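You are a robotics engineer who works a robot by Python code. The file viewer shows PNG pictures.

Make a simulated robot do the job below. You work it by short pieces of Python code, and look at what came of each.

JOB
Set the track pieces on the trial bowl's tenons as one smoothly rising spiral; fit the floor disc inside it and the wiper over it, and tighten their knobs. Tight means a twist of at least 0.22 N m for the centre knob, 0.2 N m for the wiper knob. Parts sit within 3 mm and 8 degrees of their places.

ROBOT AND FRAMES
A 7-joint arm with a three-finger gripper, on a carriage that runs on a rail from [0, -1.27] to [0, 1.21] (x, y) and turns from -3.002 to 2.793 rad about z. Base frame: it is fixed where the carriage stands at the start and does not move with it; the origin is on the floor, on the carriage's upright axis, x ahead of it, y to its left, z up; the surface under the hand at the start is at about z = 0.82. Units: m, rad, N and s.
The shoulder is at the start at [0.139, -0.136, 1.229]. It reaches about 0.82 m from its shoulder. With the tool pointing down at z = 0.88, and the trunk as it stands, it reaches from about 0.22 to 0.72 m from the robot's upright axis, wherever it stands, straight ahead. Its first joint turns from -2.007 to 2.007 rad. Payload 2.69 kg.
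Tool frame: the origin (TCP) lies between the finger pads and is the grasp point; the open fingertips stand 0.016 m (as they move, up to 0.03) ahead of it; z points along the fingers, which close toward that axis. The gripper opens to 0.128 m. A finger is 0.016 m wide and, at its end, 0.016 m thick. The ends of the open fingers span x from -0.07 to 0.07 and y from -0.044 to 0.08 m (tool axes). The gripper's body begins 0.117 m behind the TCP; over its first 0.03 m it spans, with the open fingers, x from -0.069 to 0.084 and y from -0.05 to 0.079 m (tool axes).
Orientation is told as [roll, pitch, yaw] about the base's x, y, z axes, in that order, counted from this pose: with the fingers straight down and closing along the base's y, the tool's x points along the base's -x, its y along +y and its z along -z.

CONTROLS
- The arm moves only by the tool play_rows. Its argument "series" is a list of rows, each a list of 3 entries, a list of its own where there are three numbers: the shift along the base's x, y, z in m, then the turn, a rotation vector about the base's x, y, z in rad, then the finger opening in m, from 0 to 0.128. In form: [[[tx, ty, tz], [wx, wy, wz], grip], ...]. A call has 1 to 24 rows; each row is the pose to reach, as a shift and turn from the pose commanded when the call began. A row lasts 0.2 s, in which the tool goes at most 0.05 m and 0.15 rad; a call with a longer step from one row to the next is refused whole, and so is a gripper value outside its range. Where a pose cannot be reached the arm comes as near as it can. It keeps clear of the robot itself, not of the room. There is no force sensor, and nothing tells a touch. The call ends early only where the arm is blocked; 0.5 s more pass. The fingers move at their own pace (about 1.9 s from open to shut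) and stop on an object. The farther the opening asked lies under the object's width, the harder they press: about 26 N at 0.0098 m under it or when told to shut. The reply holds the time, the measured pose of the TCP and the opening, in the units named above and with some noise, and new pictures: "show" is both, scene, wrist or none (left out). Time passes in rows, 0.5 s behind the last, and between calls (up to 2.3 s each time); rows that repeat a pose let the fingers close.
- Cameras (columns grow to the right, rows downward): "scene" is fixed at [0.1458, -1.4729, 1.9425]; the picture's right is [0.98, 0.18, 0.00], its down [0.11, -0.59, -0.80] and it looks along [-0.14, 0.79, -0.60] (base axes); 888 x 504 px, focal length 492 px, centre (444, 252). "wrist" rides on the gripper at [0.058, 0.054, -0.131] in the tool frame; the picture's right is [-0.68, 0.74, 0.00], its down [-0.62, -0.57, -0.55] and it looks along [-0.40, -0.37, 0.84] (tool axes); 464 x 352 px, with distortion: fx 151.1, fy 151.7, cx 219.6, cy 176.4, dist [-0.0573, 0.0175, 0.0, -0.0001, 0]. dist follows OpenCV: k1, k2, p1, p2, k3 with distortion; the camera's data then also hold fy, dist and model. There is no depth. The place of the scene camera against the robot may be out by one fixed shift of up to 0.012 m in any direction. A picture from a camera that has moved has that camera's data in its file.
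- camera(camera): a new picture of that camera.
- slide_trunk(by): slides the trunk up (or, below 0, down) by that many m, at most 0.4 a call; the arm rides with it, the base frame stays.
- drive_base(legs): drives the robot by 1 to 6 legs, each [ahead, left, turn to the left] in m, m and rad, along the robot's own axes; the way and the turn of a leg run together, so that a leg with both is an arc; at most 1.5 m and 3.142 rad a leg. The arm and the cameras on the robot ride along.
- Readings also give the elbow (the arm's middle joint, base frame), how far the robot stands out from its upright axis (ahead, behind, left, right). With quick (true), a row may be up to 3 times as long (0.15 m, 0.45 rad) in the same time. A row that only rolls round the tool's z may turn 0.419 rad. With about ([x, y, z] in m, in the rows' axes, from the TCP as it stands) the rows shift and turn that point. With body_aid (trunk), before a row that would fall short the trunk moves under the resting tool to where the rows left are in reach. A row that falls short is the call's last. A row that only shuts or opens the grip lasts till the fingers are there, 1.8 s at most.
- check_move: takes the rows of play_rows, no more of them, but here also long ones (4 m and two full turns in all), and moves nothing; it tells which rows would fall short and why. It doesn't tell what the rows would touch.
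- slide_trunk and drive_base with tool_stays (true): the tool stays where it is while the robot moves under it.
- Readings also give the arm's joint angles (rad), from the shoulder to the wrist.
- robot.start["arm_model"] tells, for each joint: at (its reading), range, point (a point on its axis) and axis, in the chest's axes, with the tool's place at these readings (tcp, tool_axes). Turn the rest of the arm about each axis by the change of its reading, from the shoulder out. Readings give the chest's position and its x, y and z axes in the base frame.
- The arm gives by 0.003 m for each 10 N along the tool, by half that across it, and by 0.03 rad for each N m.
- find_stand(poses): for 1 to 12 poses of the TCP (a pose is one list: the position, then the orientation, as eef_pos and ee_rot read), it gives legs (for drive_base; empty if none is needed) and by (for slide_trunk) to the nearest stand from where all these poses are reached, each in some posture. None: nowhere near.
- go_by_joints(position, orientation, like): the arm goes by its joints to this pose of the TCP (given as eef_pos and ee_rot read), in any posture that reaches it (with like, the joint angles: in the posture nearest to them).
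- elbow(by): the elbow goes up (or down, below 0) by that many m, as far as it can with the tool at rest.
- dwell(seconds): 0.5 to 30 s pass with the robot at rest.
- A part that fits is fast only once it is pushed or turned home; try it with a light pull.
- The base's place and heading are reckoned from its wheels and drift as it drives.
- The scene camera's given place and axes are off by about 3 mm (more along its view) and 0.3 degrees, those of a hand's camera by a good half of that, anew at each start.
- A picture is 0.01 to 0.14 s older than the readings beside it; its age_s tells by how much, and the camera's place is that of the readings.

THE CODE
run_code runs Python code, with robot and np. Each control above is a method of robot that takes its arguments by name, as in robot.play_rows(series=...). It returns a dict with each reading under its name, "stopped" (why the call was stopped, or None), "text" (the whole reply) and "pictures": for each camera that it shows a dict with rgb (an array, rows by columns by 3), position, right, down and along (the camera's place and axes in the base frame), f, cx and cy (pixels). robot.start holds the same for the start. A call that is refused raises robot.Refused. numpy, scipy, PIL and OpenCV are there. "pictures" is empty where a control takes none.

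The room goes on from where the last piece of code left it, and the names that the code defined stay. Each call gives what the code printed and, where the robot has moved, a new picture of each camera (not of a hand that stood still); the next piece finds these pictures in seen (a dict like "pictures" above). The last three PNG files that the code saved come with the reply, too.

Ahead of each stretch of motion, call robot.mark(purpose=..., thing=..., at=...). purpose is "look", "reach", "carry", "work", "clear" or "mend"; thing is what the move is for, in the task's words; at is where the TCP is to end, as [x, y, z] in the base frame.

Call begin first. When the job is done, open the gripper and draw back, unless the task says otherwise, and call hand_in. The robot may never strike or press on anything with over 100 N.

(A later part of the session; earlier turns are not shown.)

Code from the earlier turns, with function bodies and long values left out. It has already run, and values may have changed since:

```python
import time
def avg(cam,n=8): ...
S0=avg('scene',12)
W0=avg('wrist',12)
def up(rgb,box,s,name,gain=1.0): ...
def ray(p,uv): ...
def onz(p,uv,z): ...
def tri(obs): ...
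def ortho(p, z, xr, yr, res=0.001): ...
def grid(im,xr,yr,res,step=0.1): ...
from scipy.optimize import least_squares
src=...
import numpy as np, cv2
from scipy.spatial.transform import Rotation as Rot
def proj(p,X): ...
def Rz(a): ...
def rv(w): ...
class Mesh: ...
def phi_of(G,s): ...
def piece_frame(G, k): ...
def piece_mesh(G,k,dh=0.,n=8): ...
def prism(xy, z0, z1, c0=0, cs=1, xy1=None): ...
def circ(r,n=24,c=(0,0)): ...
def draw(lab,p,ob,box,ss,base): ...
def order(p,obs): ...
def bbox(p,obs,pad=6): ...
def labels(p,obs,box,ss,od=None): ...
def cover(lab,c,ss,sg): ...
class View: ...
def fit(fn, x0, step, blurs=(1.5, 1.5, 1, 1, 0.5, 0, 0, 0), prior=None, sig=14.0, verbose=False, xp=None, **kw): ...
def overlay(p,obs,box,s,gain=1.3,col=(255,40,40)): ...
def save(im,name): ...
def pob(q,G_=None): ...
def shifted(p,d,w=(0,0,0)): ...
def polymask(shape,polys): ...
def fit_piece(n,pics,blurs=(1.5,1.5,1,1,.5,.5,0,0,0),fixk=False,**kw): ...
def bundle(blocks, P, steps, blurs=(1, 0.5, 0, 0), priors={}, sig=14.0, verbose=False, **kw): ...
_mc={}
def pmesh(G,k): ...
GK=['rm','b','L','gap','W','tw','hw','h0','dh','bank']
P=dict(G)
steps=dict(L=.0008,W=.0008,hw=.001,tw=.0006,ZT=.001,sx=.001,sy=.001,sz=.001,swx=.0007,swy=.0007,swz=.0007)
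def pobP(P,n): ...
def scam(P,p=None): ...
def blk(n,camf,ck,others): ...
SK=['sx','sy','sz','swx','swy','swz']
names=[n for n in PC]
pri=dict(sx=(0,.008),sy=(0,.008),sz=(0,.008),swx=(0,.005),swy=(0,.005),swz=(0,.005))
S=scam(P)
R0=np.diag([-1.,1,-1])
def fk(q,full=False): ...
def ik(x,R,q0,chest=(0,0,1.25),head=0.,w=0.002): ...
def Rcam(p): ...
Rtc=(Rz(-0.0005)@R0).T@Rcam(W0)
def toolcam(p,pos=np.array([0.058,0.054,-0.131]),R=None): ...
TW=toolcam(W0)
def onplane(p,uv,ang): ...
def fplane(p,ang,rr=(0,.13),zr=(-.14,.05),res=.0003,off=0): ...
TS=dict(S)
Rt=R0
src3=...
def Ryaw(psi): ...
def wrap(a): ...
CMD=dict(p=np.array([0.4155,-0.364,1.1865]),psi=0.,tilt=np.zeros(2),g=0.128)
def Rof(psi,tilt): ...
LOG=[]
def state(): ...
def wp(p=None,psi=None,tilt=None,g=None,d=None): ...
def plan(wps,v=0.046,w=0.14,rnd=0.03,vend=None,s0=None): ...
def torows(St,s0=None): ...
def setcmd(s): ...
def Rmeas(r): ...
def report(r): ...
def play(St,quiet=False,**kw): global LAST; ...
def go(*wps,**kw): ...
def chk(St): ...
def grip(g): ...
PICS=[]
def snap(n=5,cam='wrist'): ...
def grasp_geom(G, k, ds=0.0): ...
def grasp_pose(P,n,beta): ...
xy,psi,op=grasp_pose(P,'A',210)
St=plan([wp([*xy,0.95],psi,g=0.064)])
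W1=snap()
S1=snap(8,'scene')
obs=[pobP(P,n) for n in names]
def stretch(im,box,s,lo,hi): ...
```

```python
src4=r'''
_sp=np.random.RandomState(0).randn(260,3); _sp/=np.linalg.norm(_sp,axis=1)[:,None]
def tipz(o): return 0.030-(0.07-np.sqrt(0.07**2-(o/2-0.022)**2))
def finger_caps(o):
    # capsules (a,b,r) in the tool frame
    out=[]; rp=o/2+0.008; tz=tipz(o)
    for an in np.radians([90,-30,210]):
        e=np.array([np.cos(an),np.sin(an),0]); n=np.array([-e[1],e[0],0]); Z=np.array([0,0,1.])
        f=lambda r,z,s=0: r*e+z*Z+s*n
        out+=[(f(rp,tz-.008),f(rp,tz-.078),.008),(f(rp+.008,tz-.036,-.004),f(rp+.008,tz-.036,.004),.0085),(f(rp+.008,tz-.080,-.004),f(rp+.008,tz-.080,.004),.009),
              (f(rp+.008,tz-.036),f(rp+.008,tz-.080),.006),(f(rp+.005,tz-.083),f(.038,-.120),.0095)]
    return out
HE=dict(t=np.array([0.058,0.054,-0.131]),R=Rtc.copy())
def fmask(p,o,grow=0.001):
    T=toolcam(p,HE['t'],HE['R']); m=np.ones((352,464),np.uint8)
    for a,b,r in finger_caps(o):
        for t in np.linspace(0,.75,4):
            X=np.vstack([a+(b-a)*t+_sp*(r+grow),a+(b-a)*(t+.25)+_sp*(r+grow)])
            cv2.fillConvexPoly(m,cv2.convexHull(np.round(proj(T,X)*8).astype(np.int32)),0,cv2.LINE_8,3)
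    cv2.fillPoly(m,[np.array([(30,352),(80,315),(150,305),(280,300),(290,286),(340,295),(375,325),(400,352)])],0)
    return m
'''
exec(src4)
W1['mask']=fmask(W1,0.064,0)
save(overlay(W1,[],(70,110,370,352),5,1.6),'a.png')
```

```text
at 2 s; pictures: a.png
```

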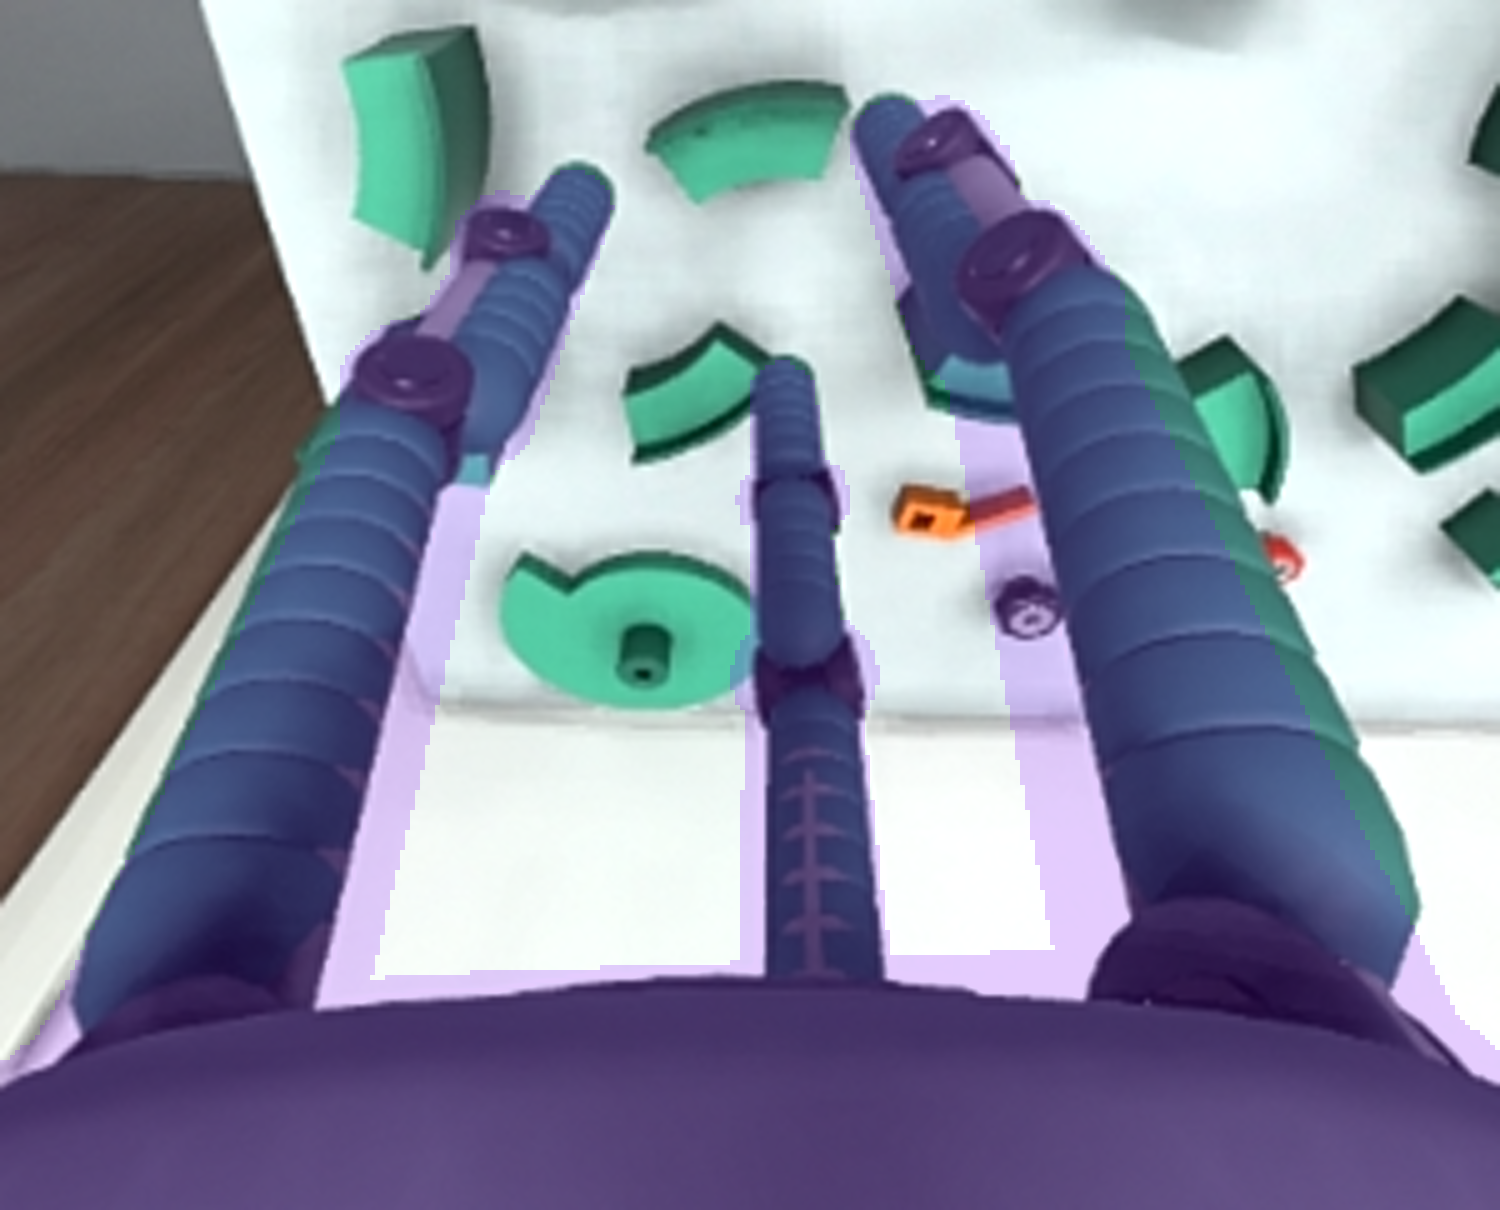

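```python
src4=src4.replace("(f(rp+.005,tz-.083),f(.038,-.120),.0095)","(f(rp+.007,tz-.085),f(.0425,-.120),.008)").replace("-.004),f(rp+.008,tz-.036,.004),.0085","-.003),f(rp+.008,tz-.036,.003),.008").replace("-.004),f(rp+.008,tz-.080,.004),.009","-.003),f(rp+.008,tz-.080,.003),.0085")
exec(src4)
W1['mask']=fmask(W1,0.064,0.0015)
S1['mask']=polymask((504,888),[np.array([(609,235),(668,228),(668,262),(662,285),(640,298),(617,285),(622,255)]),np.array([(170,430),(300,540),(350,430)])/10.+[550,185]])
HK=['hx','hy','hz','hwx','hwy','hwz']
for k in HK: P[k]=0.; steps[k]=.0005 if 'w' not in k else .002; pri[k]=(0,.0015 if 'w' not in k else .003)
def addpic(p,name,sp=.0007,sw=.002):
    p['name']=name
    for k in('x','y','z','wx','wy','wz'):
        P[name+k]=0.; steps[name+k]=.0005 if 'w' not in k else .002; pri[name+k]=(0,sp if 'w' not in k else sw)
    p['keys']=[name+k for k in('x','y','z','wx','wy','wz')]
def wcam(P,p):
    Rt=Rcam(p)@Rtc.T; n=p['name']
    d=Rt@np.array([P['hx'],P['hy'],P['hz']])+np.array([P[n+'x'],P[n+'y'],P[n+'z']]); w=Rt@np.array([P['hwx'],P['hwy'],P['hwz']])+np.array([P[n+'wx'],P[n+'wy'],P[n+'wz']])
    return shifted(p,d,w)
addpic(W0,'w0');addpic(W1,'w1')
steps.update(rm=.003); 
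def blk(n,camf,ck,others):
    def fn(P,full): return camf(P),[pobP(P,n)]+([pobP(P,m) for m in others if m!=n] if full else []),1
    return fn,[n+c for c in 'xyak']+['L','W','hw','tw','ZT','h0','dh','bank']+ck
blocks=[blk(n,scam,SK,names) for n in names]+[blk(n,lambda P:wcam(P,W0),HK+W0['keys'],names) for n in names if n not in 'N']+[blk(n,lambda P:wcam(P,W1),HK+W1['keys'],names) for n in 'ABCDEFGHKMP']
t0=time.time();sd,r=bundle(blocks,P,steps,blurs=(.5,0,0,0),priors=pri); print(r,time.time()-t0)
print({k:round(float(P[k]),4) for k in GK+SK+['ZT']+HK+W0['keys']+W1['keys']})
for n in sorted(names,key=lambda n:P[n+'k']): print(n,np.array([P[n+c] for c in 'xyak']))
def surf(ob,sp=0.003):
    m,R,t=ob; out=[]
    for a,b in m.idx:
        v=m.V[a:b]; 
        for i in range(len(v)):
            j=(i+1)%len(v); out.append(np.linspace(v[i],v[j],5))
    return np.vstack(out)@R.T+t
def clear(s,pts):
    R=Rof(s[3],s[4:6]); X=(pts-s[:3])@R; best=1
    for a,b,r in finger_caps(s[6])+[(np.array([0,0,-.165]),np.array([0,0,-.25]),.055),(np.array([.058,.054,-.145]),np.array([.03,.03,-.16]),.022)]:
        t=np.clip((X-a)@(b-a)/((b-a)@(b-a)),0,1); best=min(best,(np.linalg.norm(X-a-t[:,None]*(b-a),axis=1)-r).min())
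    rr=np.hypot(X[:,0],X[:,1]); best=min(best,np.hypot(np.maximum(rr-.052,0),np.maximum(X[:,2]+.115,0)).min())
    return best
xy,psi,op=grasp_pose(P,'A',210); print(xy,psi,op)
print({n:round(clear(np.r_[xy,0.851,psi,0,0,.064],surf(pobP(P,n))),3) for n in names})
save(overlay(wcam(P,W1),[pobP(P,n) for n in names],(130,30,430,250),5),'a.png')
```

```text
[ 8.3  8.1  9.7  9.3 10.9  6.9 10.3 11.3  9.7  8.5  8.7  9.   8.5  8.6  6.5  9.2  6.8  7.2  7.7  5.9  8.6  5.5  6.5  8.9  5.9 10.3  7.8 10.4  9.2  6.8  6.2
  7.   5.6  8.6  5.5  5.8  5.9  7.6  6.4  6.   5.6  5. ] 15.829423189163208
{'rm': 0.068, 'b': 0.0048, 'L': 0.0596, 'gap': 0.001, 'W': 0.0293, 'tw': 0.0028, 'hw': 0.0098, 'h0': 0.0113, 'dh': 0.0042, 'bank': -0.0001, 'sx': 0.0022, 'sy': -0.0024, 'sz': -0.0096, 'swx': -0.0002, 'swy': -0.0002, 'swz': 0.0013, 'ZT': 0.8187, 'hx': -0.0002, 'hy': 0.0, 'hz': 0.0013, 'hwx': -0.0002, 'hwy': -0.0005, 'hwz': -0.0005, 'w0x': 0.0001, 'w0y': -0.0007, 'w0z': 0.0004, 'w0wx': 0.0012, 'w0wy': -0.0004, 'w0wz': -0.0006, 'w1x': -0.0005, 'w1y': 0.0004, 'w1z': -0.0007, 'w1wx': 0.0, 'w1wy': 0.0008, 'w1wz': 0.0013}
A [ 0.5238 -0.223  -1.3624  0.    ]
B [ 0.6329 -0.2397 -4.1772  1.    ]
D [ 0.488   0.0555 -0.1156  2.    ]
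C [ 0.634  -0.0115 -2.7886  3.    ]
F [ 0.6071  0.0756 -3.8437  4.    ]
G [ 0.7117  0.176  -2.2811  5.    ]
E [ 0.5242 -0.3281 -3.3198  6.    ]
J [ 0.283  -0.2509 -0.0499  7.    ]
H [ 0.4439 -0.086   1.3673  8.    ]
I [ 0.3287 -0.1223  1.4191  9.    ]
K [ 0.5857 -0.1255  1.4264 10.    ]
N [ 0.3439  0.1133  0.1128 11.    ]
L [ 0.3103 -0.3498 -2.0211 12.    ]
M [ 0.4332 -0.281   1.5082 13.    ]
O [ 0.6172 -0.3348 -1.3999 14.    ]
P [ 0.3982 -0.1824  0.121  15.    ]
[ 0.5186 -0.2245] 0.8000522610249181 0.03995703256501636
{'A': np.float64(0.009), 'B': np.float64(0.04), 'C': np.float64(0.171), 'D': np.float64(0.222), 'E': np.float64(0.033), 'F': np.float64(0.252), 'G': np.float64(0.375), 'H': np.float64(0.07), 'I': np.float64(0.143), 'J': np.float64(0.158), 'K': np.float64(0.048), 'L': np.float64(0.16), 'M': np.float64(0.048), 'N': np.float64(0.308), 'O': np.float64(0.088), 'P': np.float64(0.042)}
at 2 s; pictures: a.png
```

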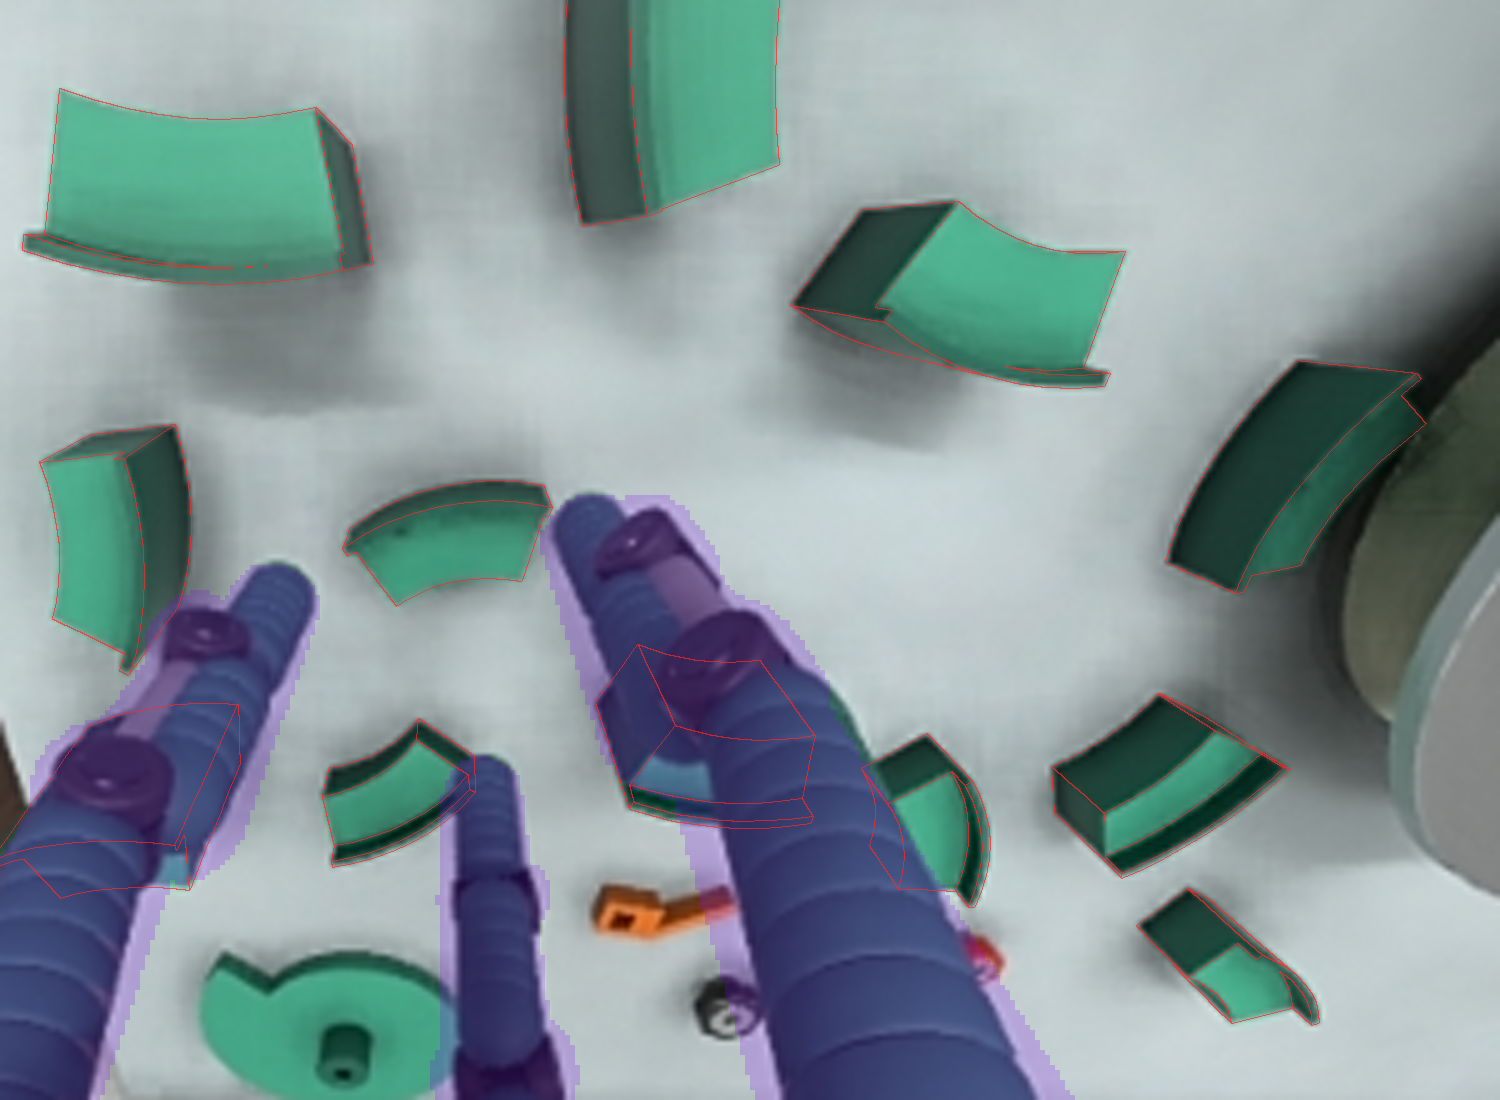

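```python
go(wp([*xy,0.851],psi),v=0.035)
W2=snap(); W2['mask']=fmask(W2,0.064,0.0015); addpic(W2,'w2')
print(Rof(CMD['psi'],CMD['tilt']).T@(W2['position']-CMD['p']), Rmeas(LAST).T@(W2['position']-LAST['eef_pos']))
print(Rmeas(LAST).T@Rcam(W2))
save(overlay(wcam(P,W2),[pobP(P,n) for n in names],(0,0,464,352),3),'a.png')
save(overlay(wcam(P,W2),[pobP(P,n) for n in names],(160,110,290,210),10),'b.png')
```

```text
t 3.5 cmd [ 0.5186 -0.2245  0.851 ] psi 0.800 | meas-cmd mm [-0.1  0.5 -0.5] rot [ 0.001  0.002 -0.   ] open 0.0642 q [0.862, -0.574, 1.115, 1.742, -0.084, 0.332, -1.171] 
[ 0.0586  0.054  -0.1305] [ 0.059   0.0538 -0.1308]
[[-0.6777 -0.6148 -0.4035]
 [ 0.7353 -0.5669 -0.3713]
 [-0.0005 -0.5484  0.8363]]
at 3 s; pictures: scene, wrist, a.png, b.png
```

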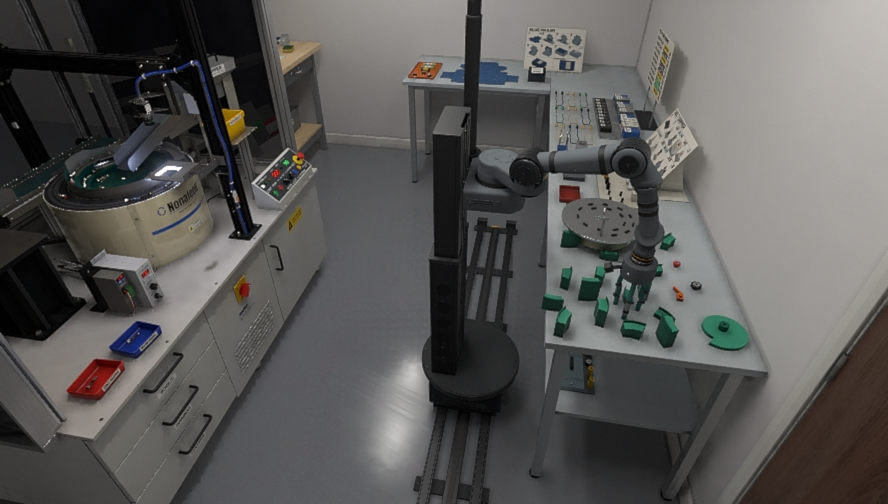

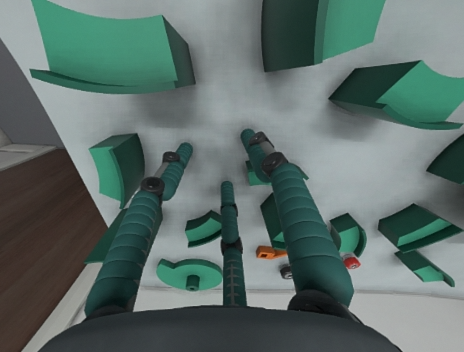

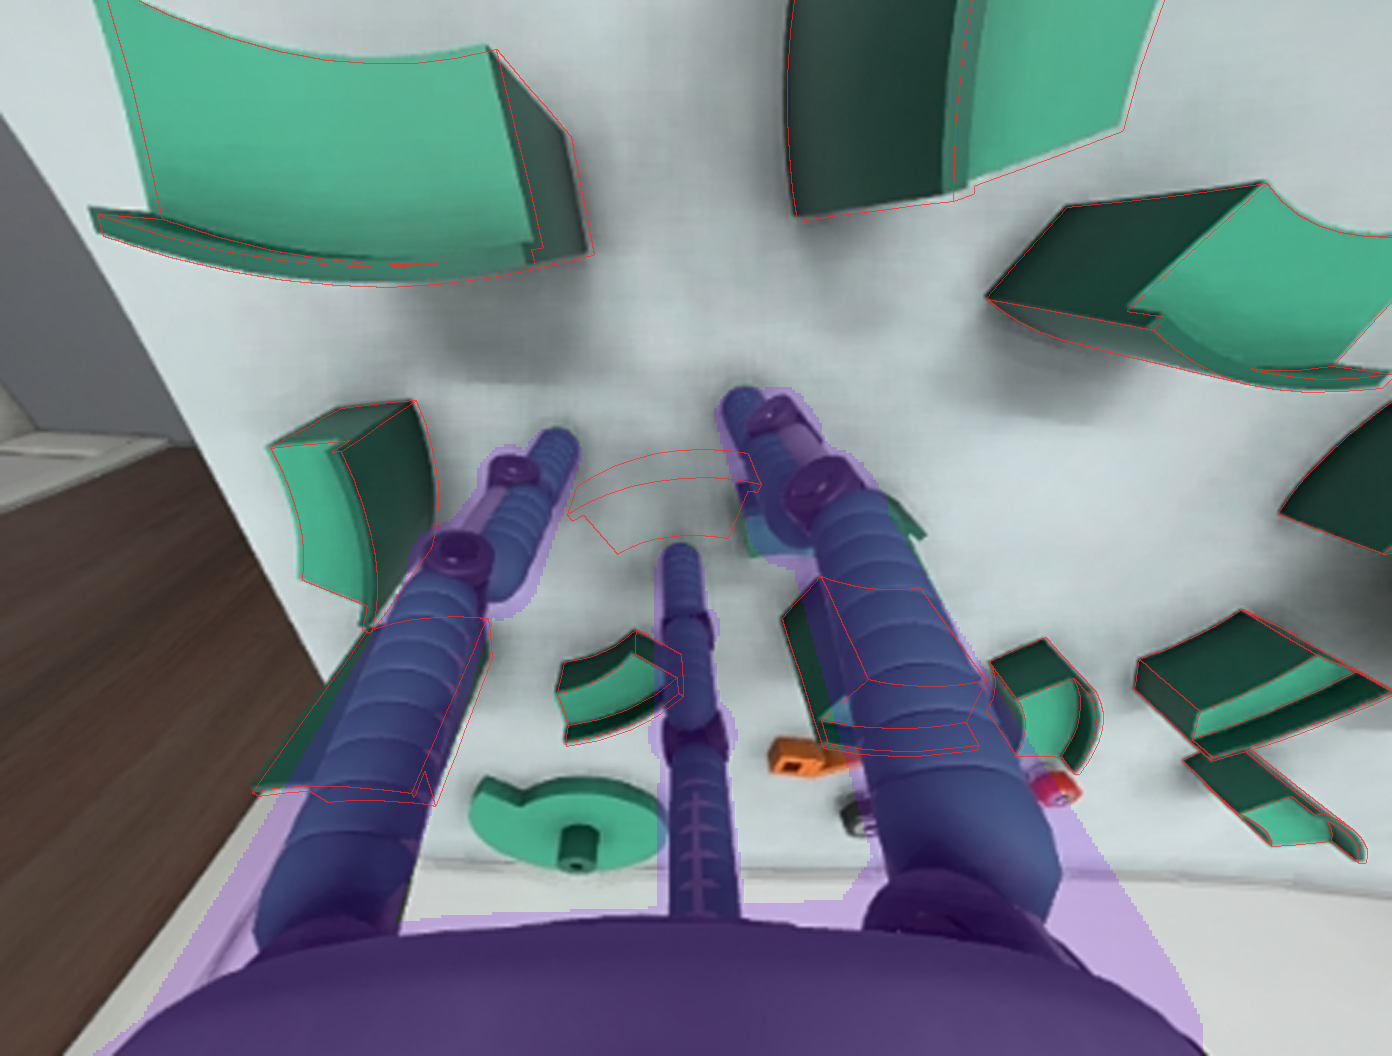

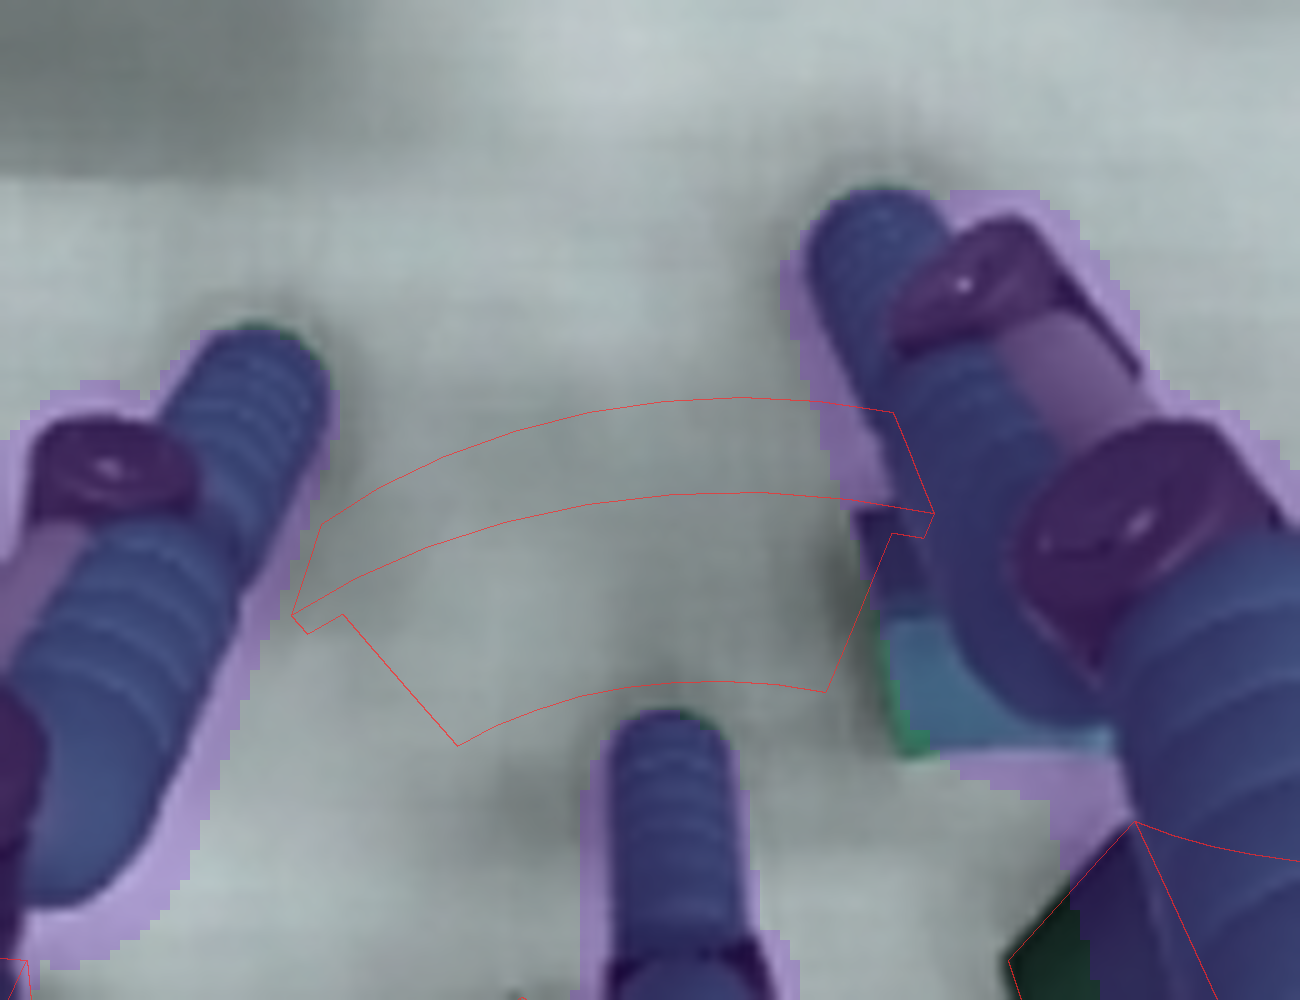

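```python
S2=snap(8,'scene')
save(np.hstack([stretch(s['f32'],(595,255,675,345),8,0,190) for s in (S1,S2)]),'a.png')
save(stretch(W2['f32'],(220,120,340,220),10,0,170),'b.png')
print(LAST['text']); print(LOG[-2][1]['text'])
print(torows(plan([wp([*xy,0.851],psi)],v=0.035,s0=LOG[-2][0]),LOG[-2][0]))
```

```text
time_s: 3.5
eef_pos: [0.5185, -0.224, 0.8505]
ee_rot: [0.002, 0.001, 0.8]
opening: 0.0642
joint angles: [0.862, -0.574, 1.115, 1.742, -0.084, 0.332, -1.171]
elbow: [0.4249, -0.1967, 1.344]
joints allow a turn about the tool's z of: [4.363, -1.745]
trunk travel left (down, up): [-0.866, 0.124]
robot x, y, heading: [0.0013, -0.0029, 0.001]
stands out: [0.59, 0.218, 1.42, 1.48]
chest position: [-0.001, -0.0007, 1.2504]
chest axes: [[1.0, 0.0, 0.0], [0.0, 1.0, 0.0], [0.0, 0.0, 1.0]]
time_s: 2.1
eef_pos: [0.5183, -0.2241, 0.9495]
ee_rot: [0.001, 0.001, 0.79]
opening: 0.0642
joint angles: [0.874, -0.593, 0.817, 1.841, -0.147, 0.562, -1.213]
elbow: [0.3852, -0.1845, 1.4222]
joints allow a turn about the tool's z of: [4.363, -1.745]
trunk travel left (down, up): [-0.866, 0.124]
robot x, y, heading: [0.0013, -0.0029, 0.001]
stands out: [0.589, 0.218, 1.42, 1.48]
chest position: [-0.001, -0.0008, 1.2504]
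chest axes: [[1.0, 0.0, 0.0], [0.0, 1.0, 0.0001], [0.0, -0.0001, 1.0]]
[[[9e-05, -9e-05, -0.0165], [0.0, 0.0, 0.00127], 0.064], [[0.00027, -0.00028, -0.0495], [0.0, 0.0, 0.0038], 0.064], [[0.00044, -0.00047, -0.0825], [0.0, 0.0, 0.00633], 0.064], [[0.00053, -0.00056, -0.099], [0.0, 0.0, 0.0076], 0.064]]
at 3 s; pictures: a.png, b.png
```

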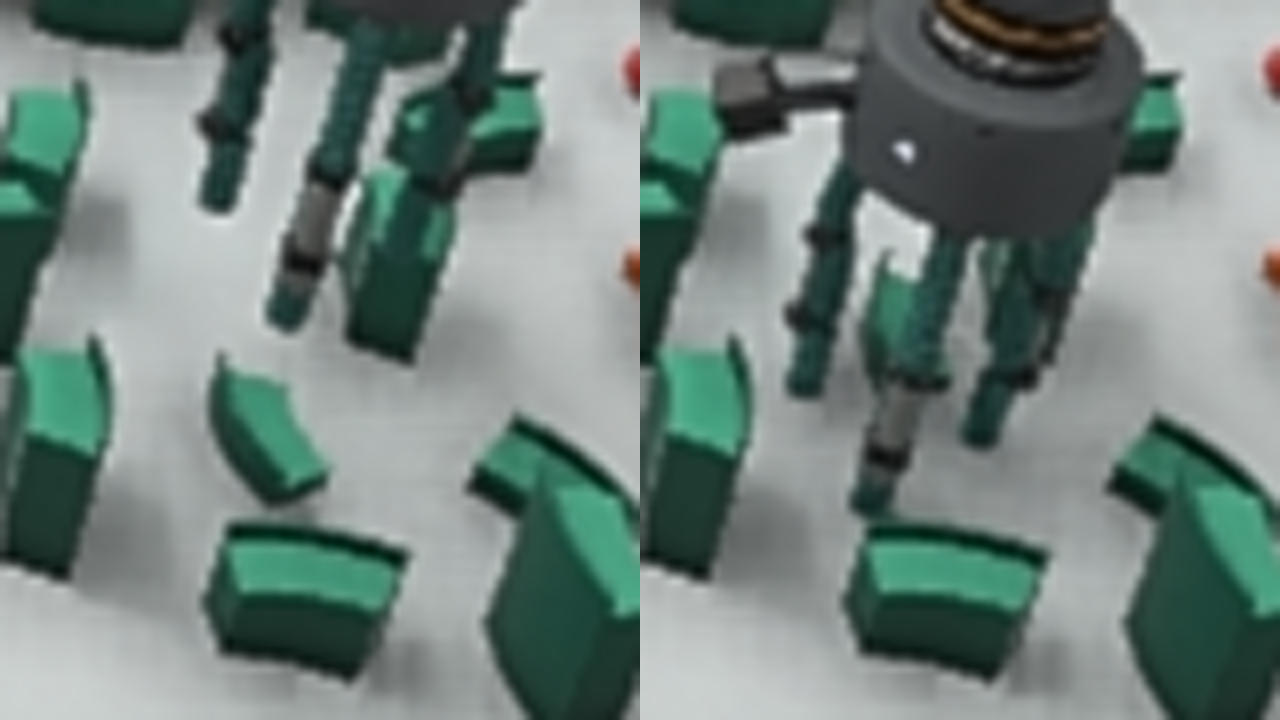

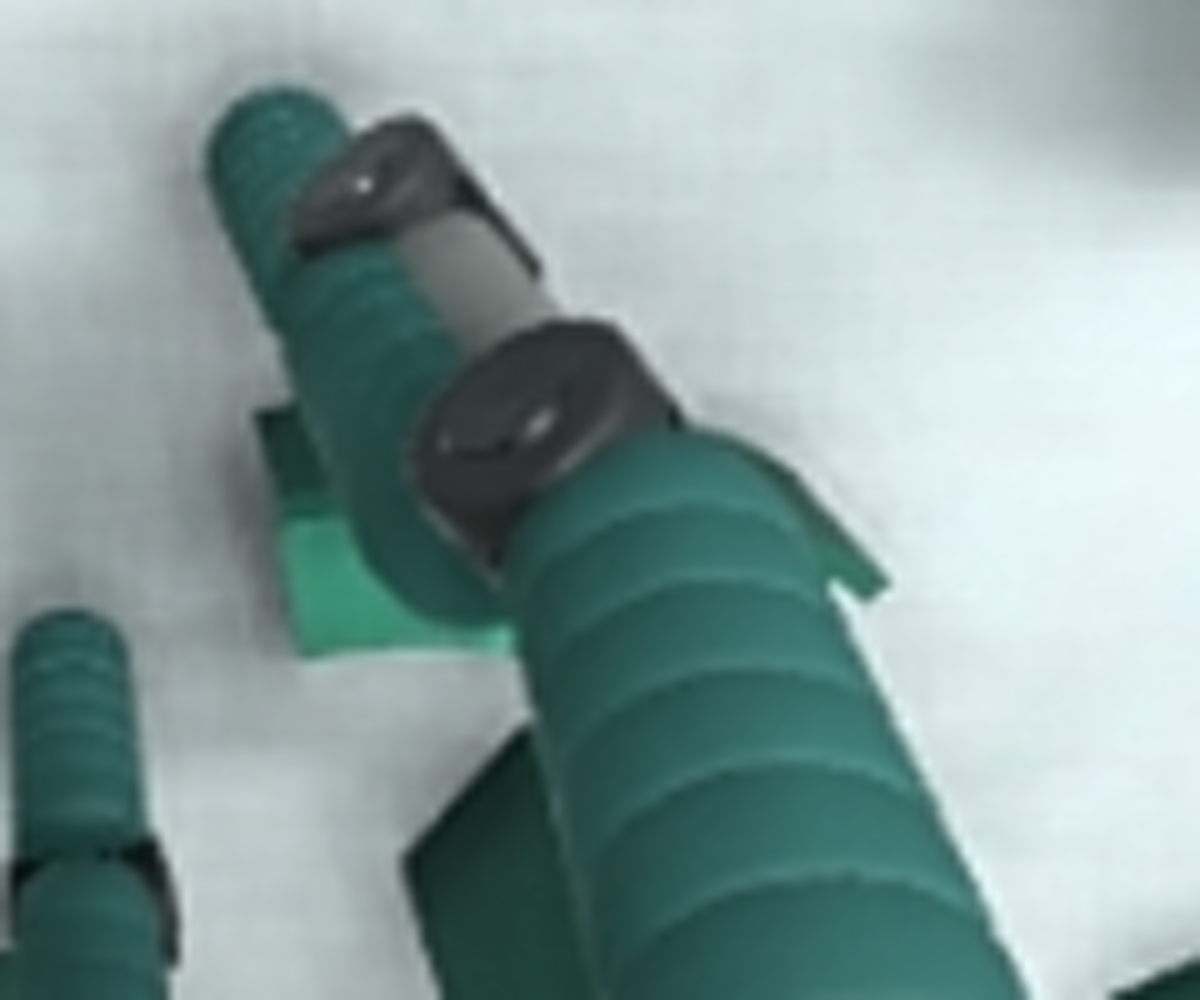

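```python
A_old={c:P['A'+c] for c in 'xyak'}
for c in 'xyak': P['a'+c]=A_old[c]
for c in 'xya': steps['a'+c]=steps['A'+c]
print(onz(wcam(P,W2),np.array([220+25.5,120+41]),0.819),onz(wcam(P,W2),np.array([220+30.5,120+65.5]),0.834),onz(wcam(P,W2),np.array([220+88.5,120+58]),0.840))
P['Ax'],P['Ay'],P['Aa']=0.534,-0.165,-1.6
S2['mask']=polymask((504,888),[np.array([(930,230),(970,230),(950,400),(900,520),(850,510),(880,380),(905,370)])/8.+[595-80,255],np.array([(985,230),(1110,230),(1040,400),(990,450),(955,440)])/8.+[595-80,255],np.array([(840,100),(1140,100),(1100,250),(930,245),(850,200)])/8.+[595-80,255]])
m=np.ones((352,464),np.uint8)
cv2.fillPoly(m,[np.round(np.array([(190,150),(240,75),(330,75),(430,105),(630,310),(700,420),(770,450),(830,540),(850,620),(1050,1000),(580,1000),(500,640),(410,630),(330,530),(280,390)])/10.+[219.5,119.5]).astype(np.int32)],0)
W2a=dict(W2); W2a['mask']=m
oldn=[n if n!='A' else 'a' for n in names]
b2=[blk('A',lambda P:wcam(P,W2a),[],names),blk('A',lambda P:scam(P,S2),[],names)]
sd,r=bundle(b2,P,{k:steps[k] for k in('Ax','Ay','Aa')},blurs=(2,2,1.5,1,1,.5,.5,0,0)); print(r,[P['A'+c] for c in 'xya'])
for b in blocks: pass
blocks=[blk(n,scam,SK,oldn) for n in oldn]+[blk(n,lambda P:wcam(P,W0),HK+W0['keys'],oldn) for n in oldn if n not in 'N']+[blk(n,lambda P:wcam(P,W1),HK+W1['keys'],oldn) for n in 'aBCDEFGHKMP']
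blocks+=[blk(n,lambda P:wcam(P,W2),HK+W2['keys'],names) for n in 'BCEFGHMP']+[blk('A',lambda P:wcam(P,W2a),HK+W2['keys'],names),b2[1]]
t0=time.time();sd,r=bundle(blocks,P,steps,blurs=(1.5,1,.5,0,0,0),priors=pri); print(r,time.time()-t0)
print({k:round(float(P[k]),4) for k in GK+SK+['ZT']+HK+W0['keys']+W1['keys']+W2['keys']})
print([P['A'+c] for c in 'xya'])
save(overlay(wcam(P,W2),[pobP(P,n) for n in names],(0,0,464,352),3),'a.png')
save(overlay(wcam(P,W2a),[pobP(P,n) for n in names],(220,120,340,220),10),'b.png')
```

```text
[ 0.5207 -0.1929  0.819 ] [ 0.5455 -0.1852  0.834 ] [ 0.5273 -0.1222  0.84  ]
[ 6.9 25.5] [np.float64(0.5298805184337413), np.float64(-0.16070669984489863), np.float64(-1.6857464861878315)]
[ 7.8  7.9  9.9  9.1 10.1  6.7 10.2 11.6 10.4  8.8  9.1  9.4  8.9  8.9  6.8  9.2  6.9  7.9  7.9  5.6  8.7  5.6  6.5  9.3  5.9 10.3  8.5 10.5  9.3  7.2  6.4
  6.9  6.   8.6  5.4  5.6  6.   7.6  6.   5.4  5.2  5.   5.3  8.   5.6  5.7  6.2  5.6  5.7  5.6  6.6 26. ] 32.93622708320618
{'rm': 0.068, 'b': 0.0048, 'L': 0.0595, 'gap': 0.001, 'W': 0.0294, 'tw': 0.0032, 'hw': 0.0092, 'h0': 0.0115, 'dh': 0.0043, 'bank': -0.0001, 'sx': 0.0019, 'sy': -0.0021, 'sz': -0.0082, 'swx': -0.0015, 'swy': -0.0006, 'swz': 0.0011, 'ZT': 0.8185, 'hx': -0.0008, 'hy': -0.0, 'hz': 0.0014, 'hwx': 0.0017, 'hwy': -0.0008, 'hwz': -0.0004, 'w0x': 0.0, 'w0y': -0.0007, 'w0z': 0.0002, 'w0wx': 0.0019, 'w0wy': 0.0005, 'w0wz': -0.0009, 'w1x': -0.0006, 'w1y': -0.0002, 'w1z': -0.0006, 'w1wx': -0.0009, 'w1wy': 0.0023, 'w1wz': 0.0011, 'w2x': 0.0002, 'w2y': 0.0006, 'w2z': -0.0001, 'w2wx': -0.0012, 'w2wy': 0.0005, 'w2wz': 0.0003}
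[np.float64(0.530564603483268), np.float64(-0.1599963165447583), np.float64(-1.6889794214954674)]
at 3 s; pictures: a.png, b.png
```

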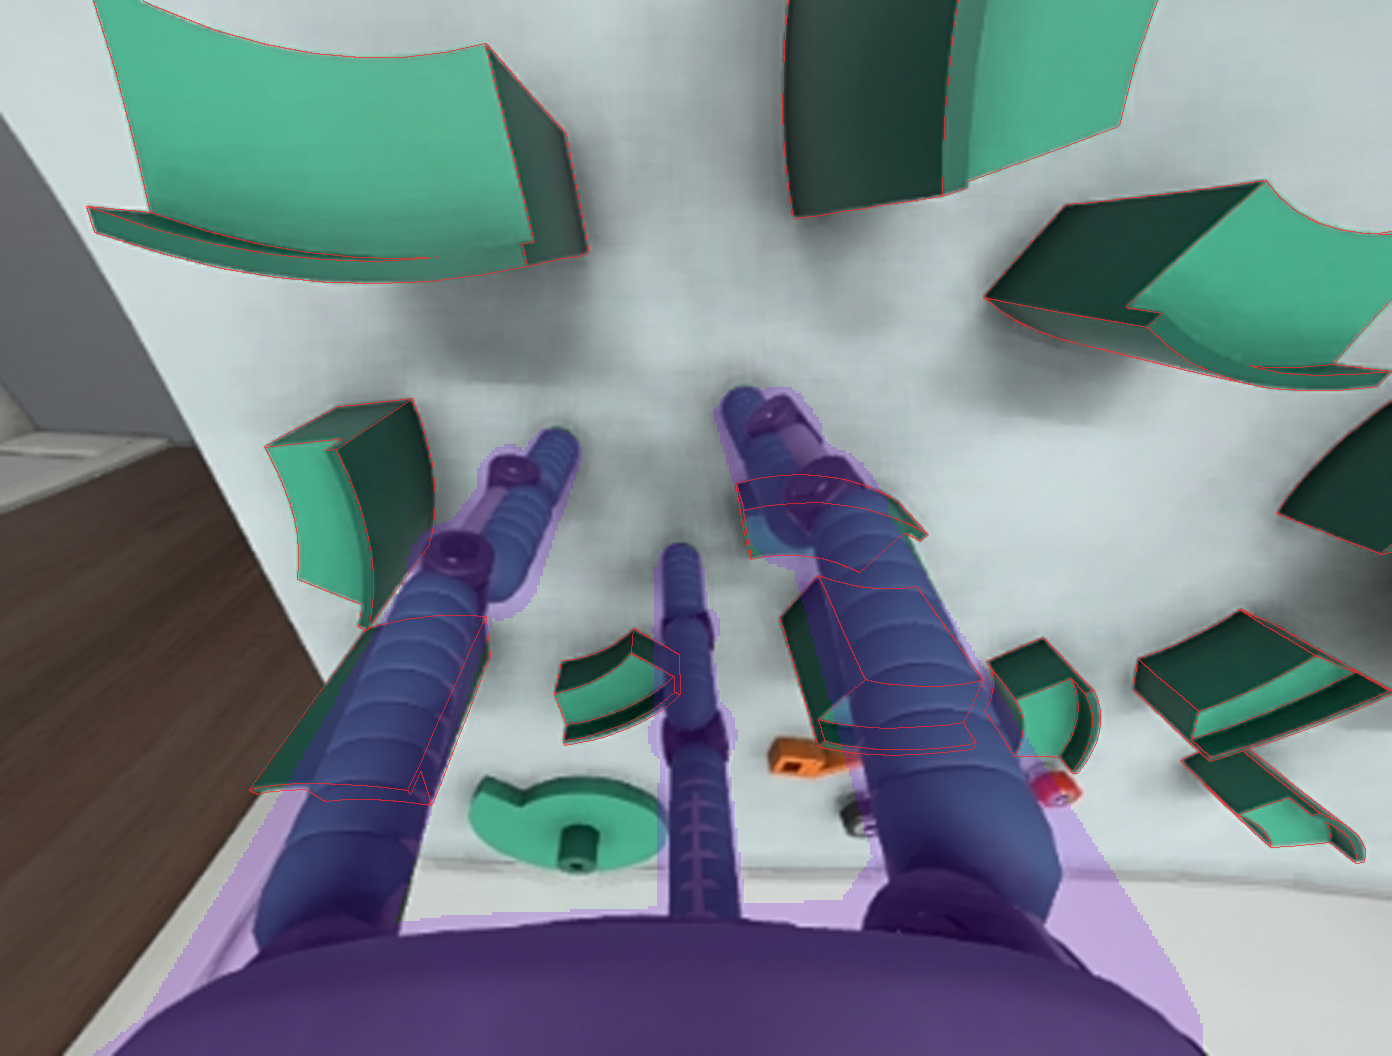

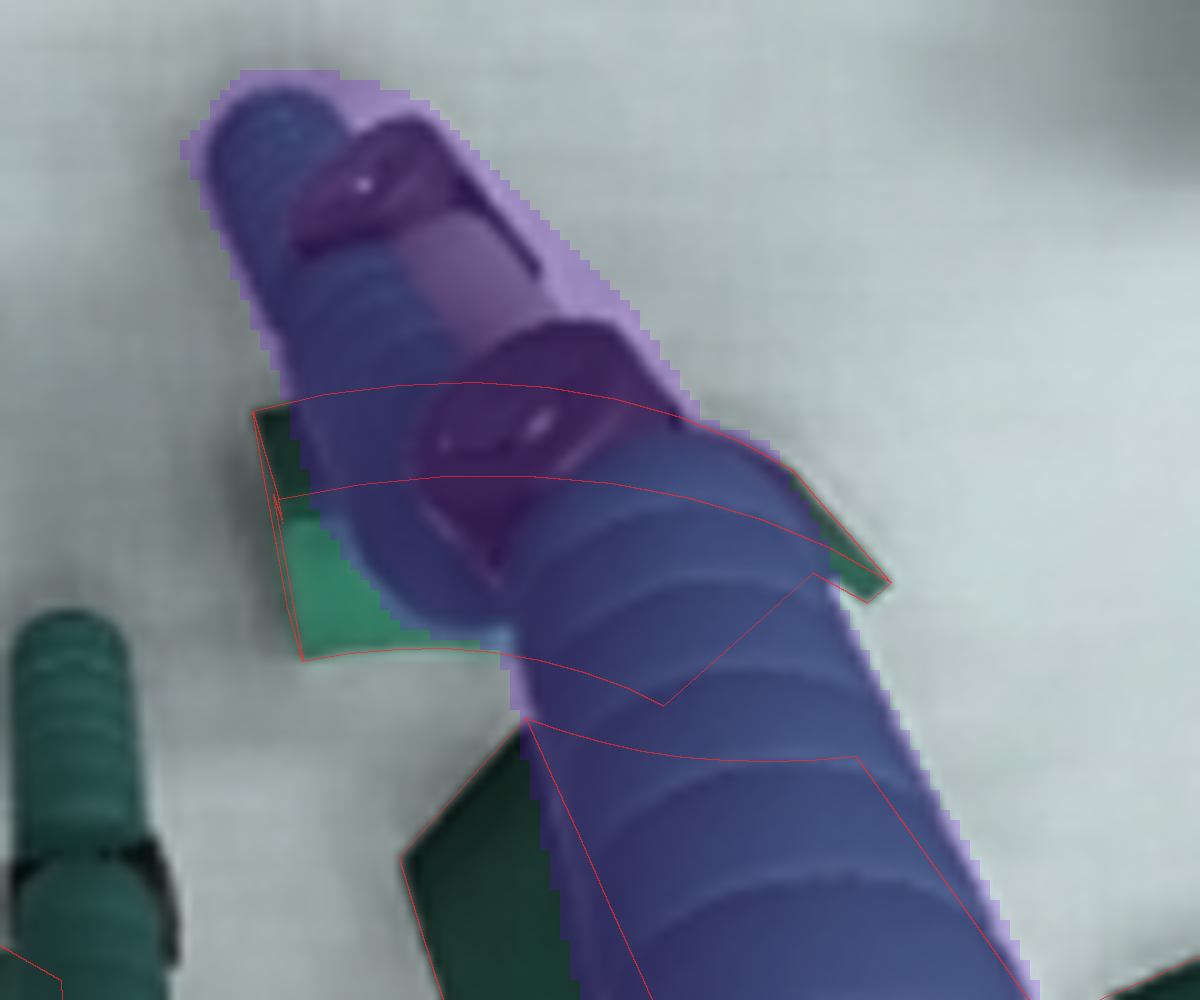

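```python
src=src.replace("L.append((np.vstack([wt,ot[::-1]]),up,0))","L.append((np.vstack([wt,ot[::-1]]),up,6))"); exec(src); _mc.clear()
def contour_pts(p,c,R,thr=None):
    x0,y0=int(c[0]-R-2),int(c[1]-R-2); I=p['f32'][y0:y0+2*R+5,x0:x0+2*R+5,0]
    I=cv2.resize(I,None,fx=8,fy=8,interpolation=cv2.INTER_CUBIC); thr=(np.percentile(I,15)+np.percentile(I,60))/2 if thr is None else thr
    cs,_=cv2.findContours((I<thr).astype(np.uint8),cv2.RETR_LIST,cv2.CHAIN_APPROX_NONE); pts=np.vstack([c_[:,0] for c_ in cs]); pts=(pts+.5)/8-.5+[x0,y0]
    return pts[np.hypot(*(pts-c).T)<R][::4]
data=[]
for p,o,cs in((W2,.064,[(247,134,7),(186,148,7),(227,186,8)]),(W0,.128,[(154,143,7),(232,211,8)]),(W1,.064,[(186,148,7)])):
    for (u,v,R),an in zip(cs,{3:[90,-30,210],2:[-30,210],1:[-30]}[len(cs)]): data.append((p,o,np.radians(an),contour_pts(p,np.array([u,v]),R)))
def raydist(T,uv,an,o,tz,r,rc):
    d=ray(T,uv); d/=np.linalg.norm(d,axis=1)[:,None]; t=np.linspace(.08,.24,800)
    X=T['position']+d[:,None,:]*t[None,:,None]; c=(o/2+.008)*np.array([np.cos(an),np.sin(an)])
    a=np.hypot(X[...,0]-c[0],X[...,1]-c[1])-(r-rc); b=X[...,2]-(tz-rc)
    return (np.hypot(np.maximum(a,0),np.maximum(b,0))+np.minimum(np.maximum(a,b),0)-rc).min(1)
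def res(x):
    T=toolcam(W0,np.array([.058,.054,-.131])+x[:3],rv(x[5:8])@Rtc)
    return np.concatenate([raydist(T,uv,an,o,tipz(o),x[3],x[4]) for p,o,an,uv in data]+[x[5:8]*.3])
o=least_squares(res,[0,0,0,.008,.007,0,0,0],x_scale=.001,diff_step=None,loss='soft_l1',f_scale=.0003); print(o.x*1000,np.std(o.fun))
for beta in(210,90,-30):
    xy,psi,op=grasp_pose(P,'A',beta)
    print(beta,xy,psi,[(g,min((round(float(clear(np.r_[xy,0.851,psi,0,0,g],surf(pobP(P,n)))),4),n) for n in names if n!='A'),round(float(clear(np.r_[xy,0.851,psi,0,0,g],surf(pobP(P,'A')))),4)) for g in(.04,.05,.056,.064)])
```

```text
[ 0.0253 -0.7203 -1.2133  7.3091  3.4041  0.2346 -0.4565  0.7267] 0.00043752315281474983
210 [ 0.5252 -0.1597] 0.47346422772905505 [(0.04, (0.003, 'K'), -0.0001), (0.05, (0.0023, 'K'), 0.0036), (0.056, (0.0031, 'K'), 0.0058), (0.064, (0.0034, 'K'), 0.0089)]
90 [ 0.5252 -0.1597] -1.6209308746641402 [(0.04, (0.003, 'K'), -0.0001), (0.05, (0.0023, 'K'), 0.0036), (0.056, (0.0031, 'K'), 0.0058), (0.064, (0.0034, 'K'), 0.0089)]
-30 [ 0.5252 -0.1597] -3.7153259770573355 [(0.04, (0.003, 'K'), -0.0001), (0.05, (0.0023, 'K'), 0.0036), (0.056, (0.0031, 'K'), 0.0058), (0.064, (0.0034, 'K'), 0.0089)]
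at 3 s; pictures: none, as the robot has not moved
```

```python
HE['t']=np.array([.058,.054,-.131])+o.x[:3]; HE['R']=rv(o.x[5:8])@Rtc
def grasp_pose(P,n,beta,ds=0.):
    xy,da,op=grasp_geom(P,P[n+'k'],ds); a=P[n+'a']
    return np.array([P[n+'x'],P[n+'y']])+Rz(a)[:2,:2]@xy, a+da+np.radians(beta-90), op
def pathclear(St,pts,s0=None):
    St=np.vstack([state() if s0 is None else s0,St]); D=np.vstack([np.linspace(a,b,5) for a,b in zip(St[:-1],St[1:])])
    out={}
    for n,X in pts.items():
        c=[clear(s,X) for s in D if np.linalg.norm(X.mean(0)[:2]-s[:2])<.30]
        if c and min(c)<.02: out[n]=round(float(min(c)),4)
    return out
pts={n:surf(pobP(P,n)) for n in names}
for ds in(-.004,-.006):
    xy,psi,op=grasp_pose(P,'A',210,ds); print(ds,xy,psi,op,clear(np.r_[xy,.852,psi,0,0,.056],pts['K']),clear(np.r_[xy,.852,psi,0,0,.056],pts['A']))
xy,psi,op=grasp_pose(P,'A',210,-.005)
St=plan([wp(d=[0,0,.04]),wp([*xy,.892],psi,g=.056),wp([*xy,.8522])],v=.025,rnd=.015); c=pathclear(St,pts); print(len(St),c)
if min(c.values())>.0045:
    robot.mark(purpose='mend',thing='lowest track piece',at=[*map(float,xy),0.8522]); play(St)
    W3=snap(); W3['mask']=fmask(W3,0.056,0.0015); addpic(W3,'w3')
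    save(overlay(wcam(P,W3),[pobP(P,n) for n in names],(160,110,290,210),10),'b.png')
```

```text
-0.004 [ 0.5251 -0.1624] 0.41636785297964485 0.040175770910422084 0.008059856163432542 0.003540009045620001
-0.006 [ 0.5251 -0.1638] 0.38781966560493975 0.04028370765324943 0.010594066391497011 0.0023681104588862984
7 {'A': 0.003, 'K': 0.0065}
at 3 s; pictures: none, as the robot has not moved
```

```python
import inspect
gsrc=src3[src3.index('def grasp_geom'):].replace("da=np.arctan(G['b']/rc)+ds/rc","da=np.arctan(G['b']/rc)-ds/rc"); exec(gsrc)
xy,psi,op=grasp_pose(P,'A',210,-.005); print(xy,psi,op)
St=plan([wp(d=[0,0,.04]),wp([*xy,.892],psi,g=.056),wp([*xy,.8522])],v=.025,rnd=.015); c=pathclear(St,pts); print(len(St),c)
if min(c.values())>.0045:
    robot.mark(purpose='mend',thing='lowest track piece',at=[*map(float,xy),0.8522]); play(St)
    W3=snap(); W3['mask']=fmask(W3,0.056,0.0015); addpic(W3,'w3')
    save(overlay(wcam(P,W3),[pobP(P,n) for n in names],(160,110,290,210),10),'b.png')
```

```text
[ 0.5251 -0.1651] 0.5448346961658179 0.040067649849445795
7 {'A': 0.0059, 'K': 0.0026}
at 3 s; pictures: none, as the robot has not moved
```

```python
for ds in(-.003,-.005,-.007,-.009):
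  for g in(.052,.056):
    xy,psi,op=grasp_pose(P,'A',210,ds)
    out=[]
    for dr in(0,.002,.003):
        an=psi-np.radians(120)+np.pi/2; q=xy-dr*np.array([np.cos(an),np.sin(an)])
        St=plan([wp(d=[0,0,.04]),wp([*q,.892],psi,g=g),wp([*q,.8522])],v=.025,rnd=.015); out.append(pathclear(St,{n:pts[n] for n in 'AK'}))
    print(ds,g,round(op,4),out)
```

```text
-0.003 0.052 0.0401 [{'A': 0.0044, 'K': 0.0026}, {'A': 0.0039, 'K': 0.0034}, {'A': 0.0029, 'K': 0.0038}]
-0.003 0.056 0.0401 [{'A': 0.0059, 'K': 0.0018}, {'A': 0.0059, 'K': 0.0026}, {'A': 0.0049, 'K': 0.003}]
-0.005 0.052 0.0401 [{'A': 0.0044, 'K': 0.0035}, {'A': 0.0039, 'K': 0.0043}, {'A': 0.0029, 'K': 0.0048}]
-0.005 0.056 0.0401 [{'A': 0.0059, 'K': 0.0026}, {'A': 0.0059, 'K': 0.0035}, {'A': 0.0049, 'K': 0.0039}]
-0.007 0.052 0.0401 [{'A': 0.0043, 'K': 0.0044}, {'A': 0.0039, 'K': 0.0053}, {'A': 0.0029, 'K': 0.0057}]
-0.007 0.056 0.0401 [{'A': 0.0058, 'K': 0.0034}, {'A': 0.0059, 'K': 0.0043}, {'A': 0.0049, 'K': 0.0048}]
-0.009 0.052 0.0401 [{'A': 0.0045, 'K': 0.0055}, {'A': 0.004, 'K': 0.0064}, {'A': 0.003, 'K': 0.0068}]
-0.009 0.056 0.0401 [{'A': 0.0059, 'K': 0.0045}, {'A': 0.006, 'K': 0.0055}, {'A': 0.005, 'K': 0.0059}]
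at 3 s; pictures: none, as the robot has not moved
```

```python
xy,psi,op=grasp_pose(P,'A',210,-.007); an=psi-np.radians(120)+np.pi/2; xy=xy-.0015*np.array([np.cos(an),np.sin(an)])
St=plan([wp(d=[0,0,.04]),wp([*xy,.892],psi,g=.053),wp([*xy,.8522])],v=.025,rnd=.015); print(pathclear(St,pts))
robot.mark(purpose='mend',thing='lowest track piece',at=[*map(float,xy),0.8522]); play(St)
W3=snap(); W3['mask']=fmask(W3,0.053,0.001); addpic(W3,'w3')
save(overlay(wcam(P,W3),[pobP(P,n) for n in names],(160,110,290,210),10),'b.png')
```

```text
{'A': 0.0049, 'K': 0.0048}
t 5.3 cmd [ 0.5237 -0.1672  0.8522] psi 0.573 | meas-cmd mm [-0.5  0.4 -0.8] rot [ 0.003  0.005 -0.001] open 0.0528 q [0.808, -0.658, 1.091, 1.813, -0.059, 0.278, -0.803]
at 5 s; pictures: scene, wrist, b.png
```

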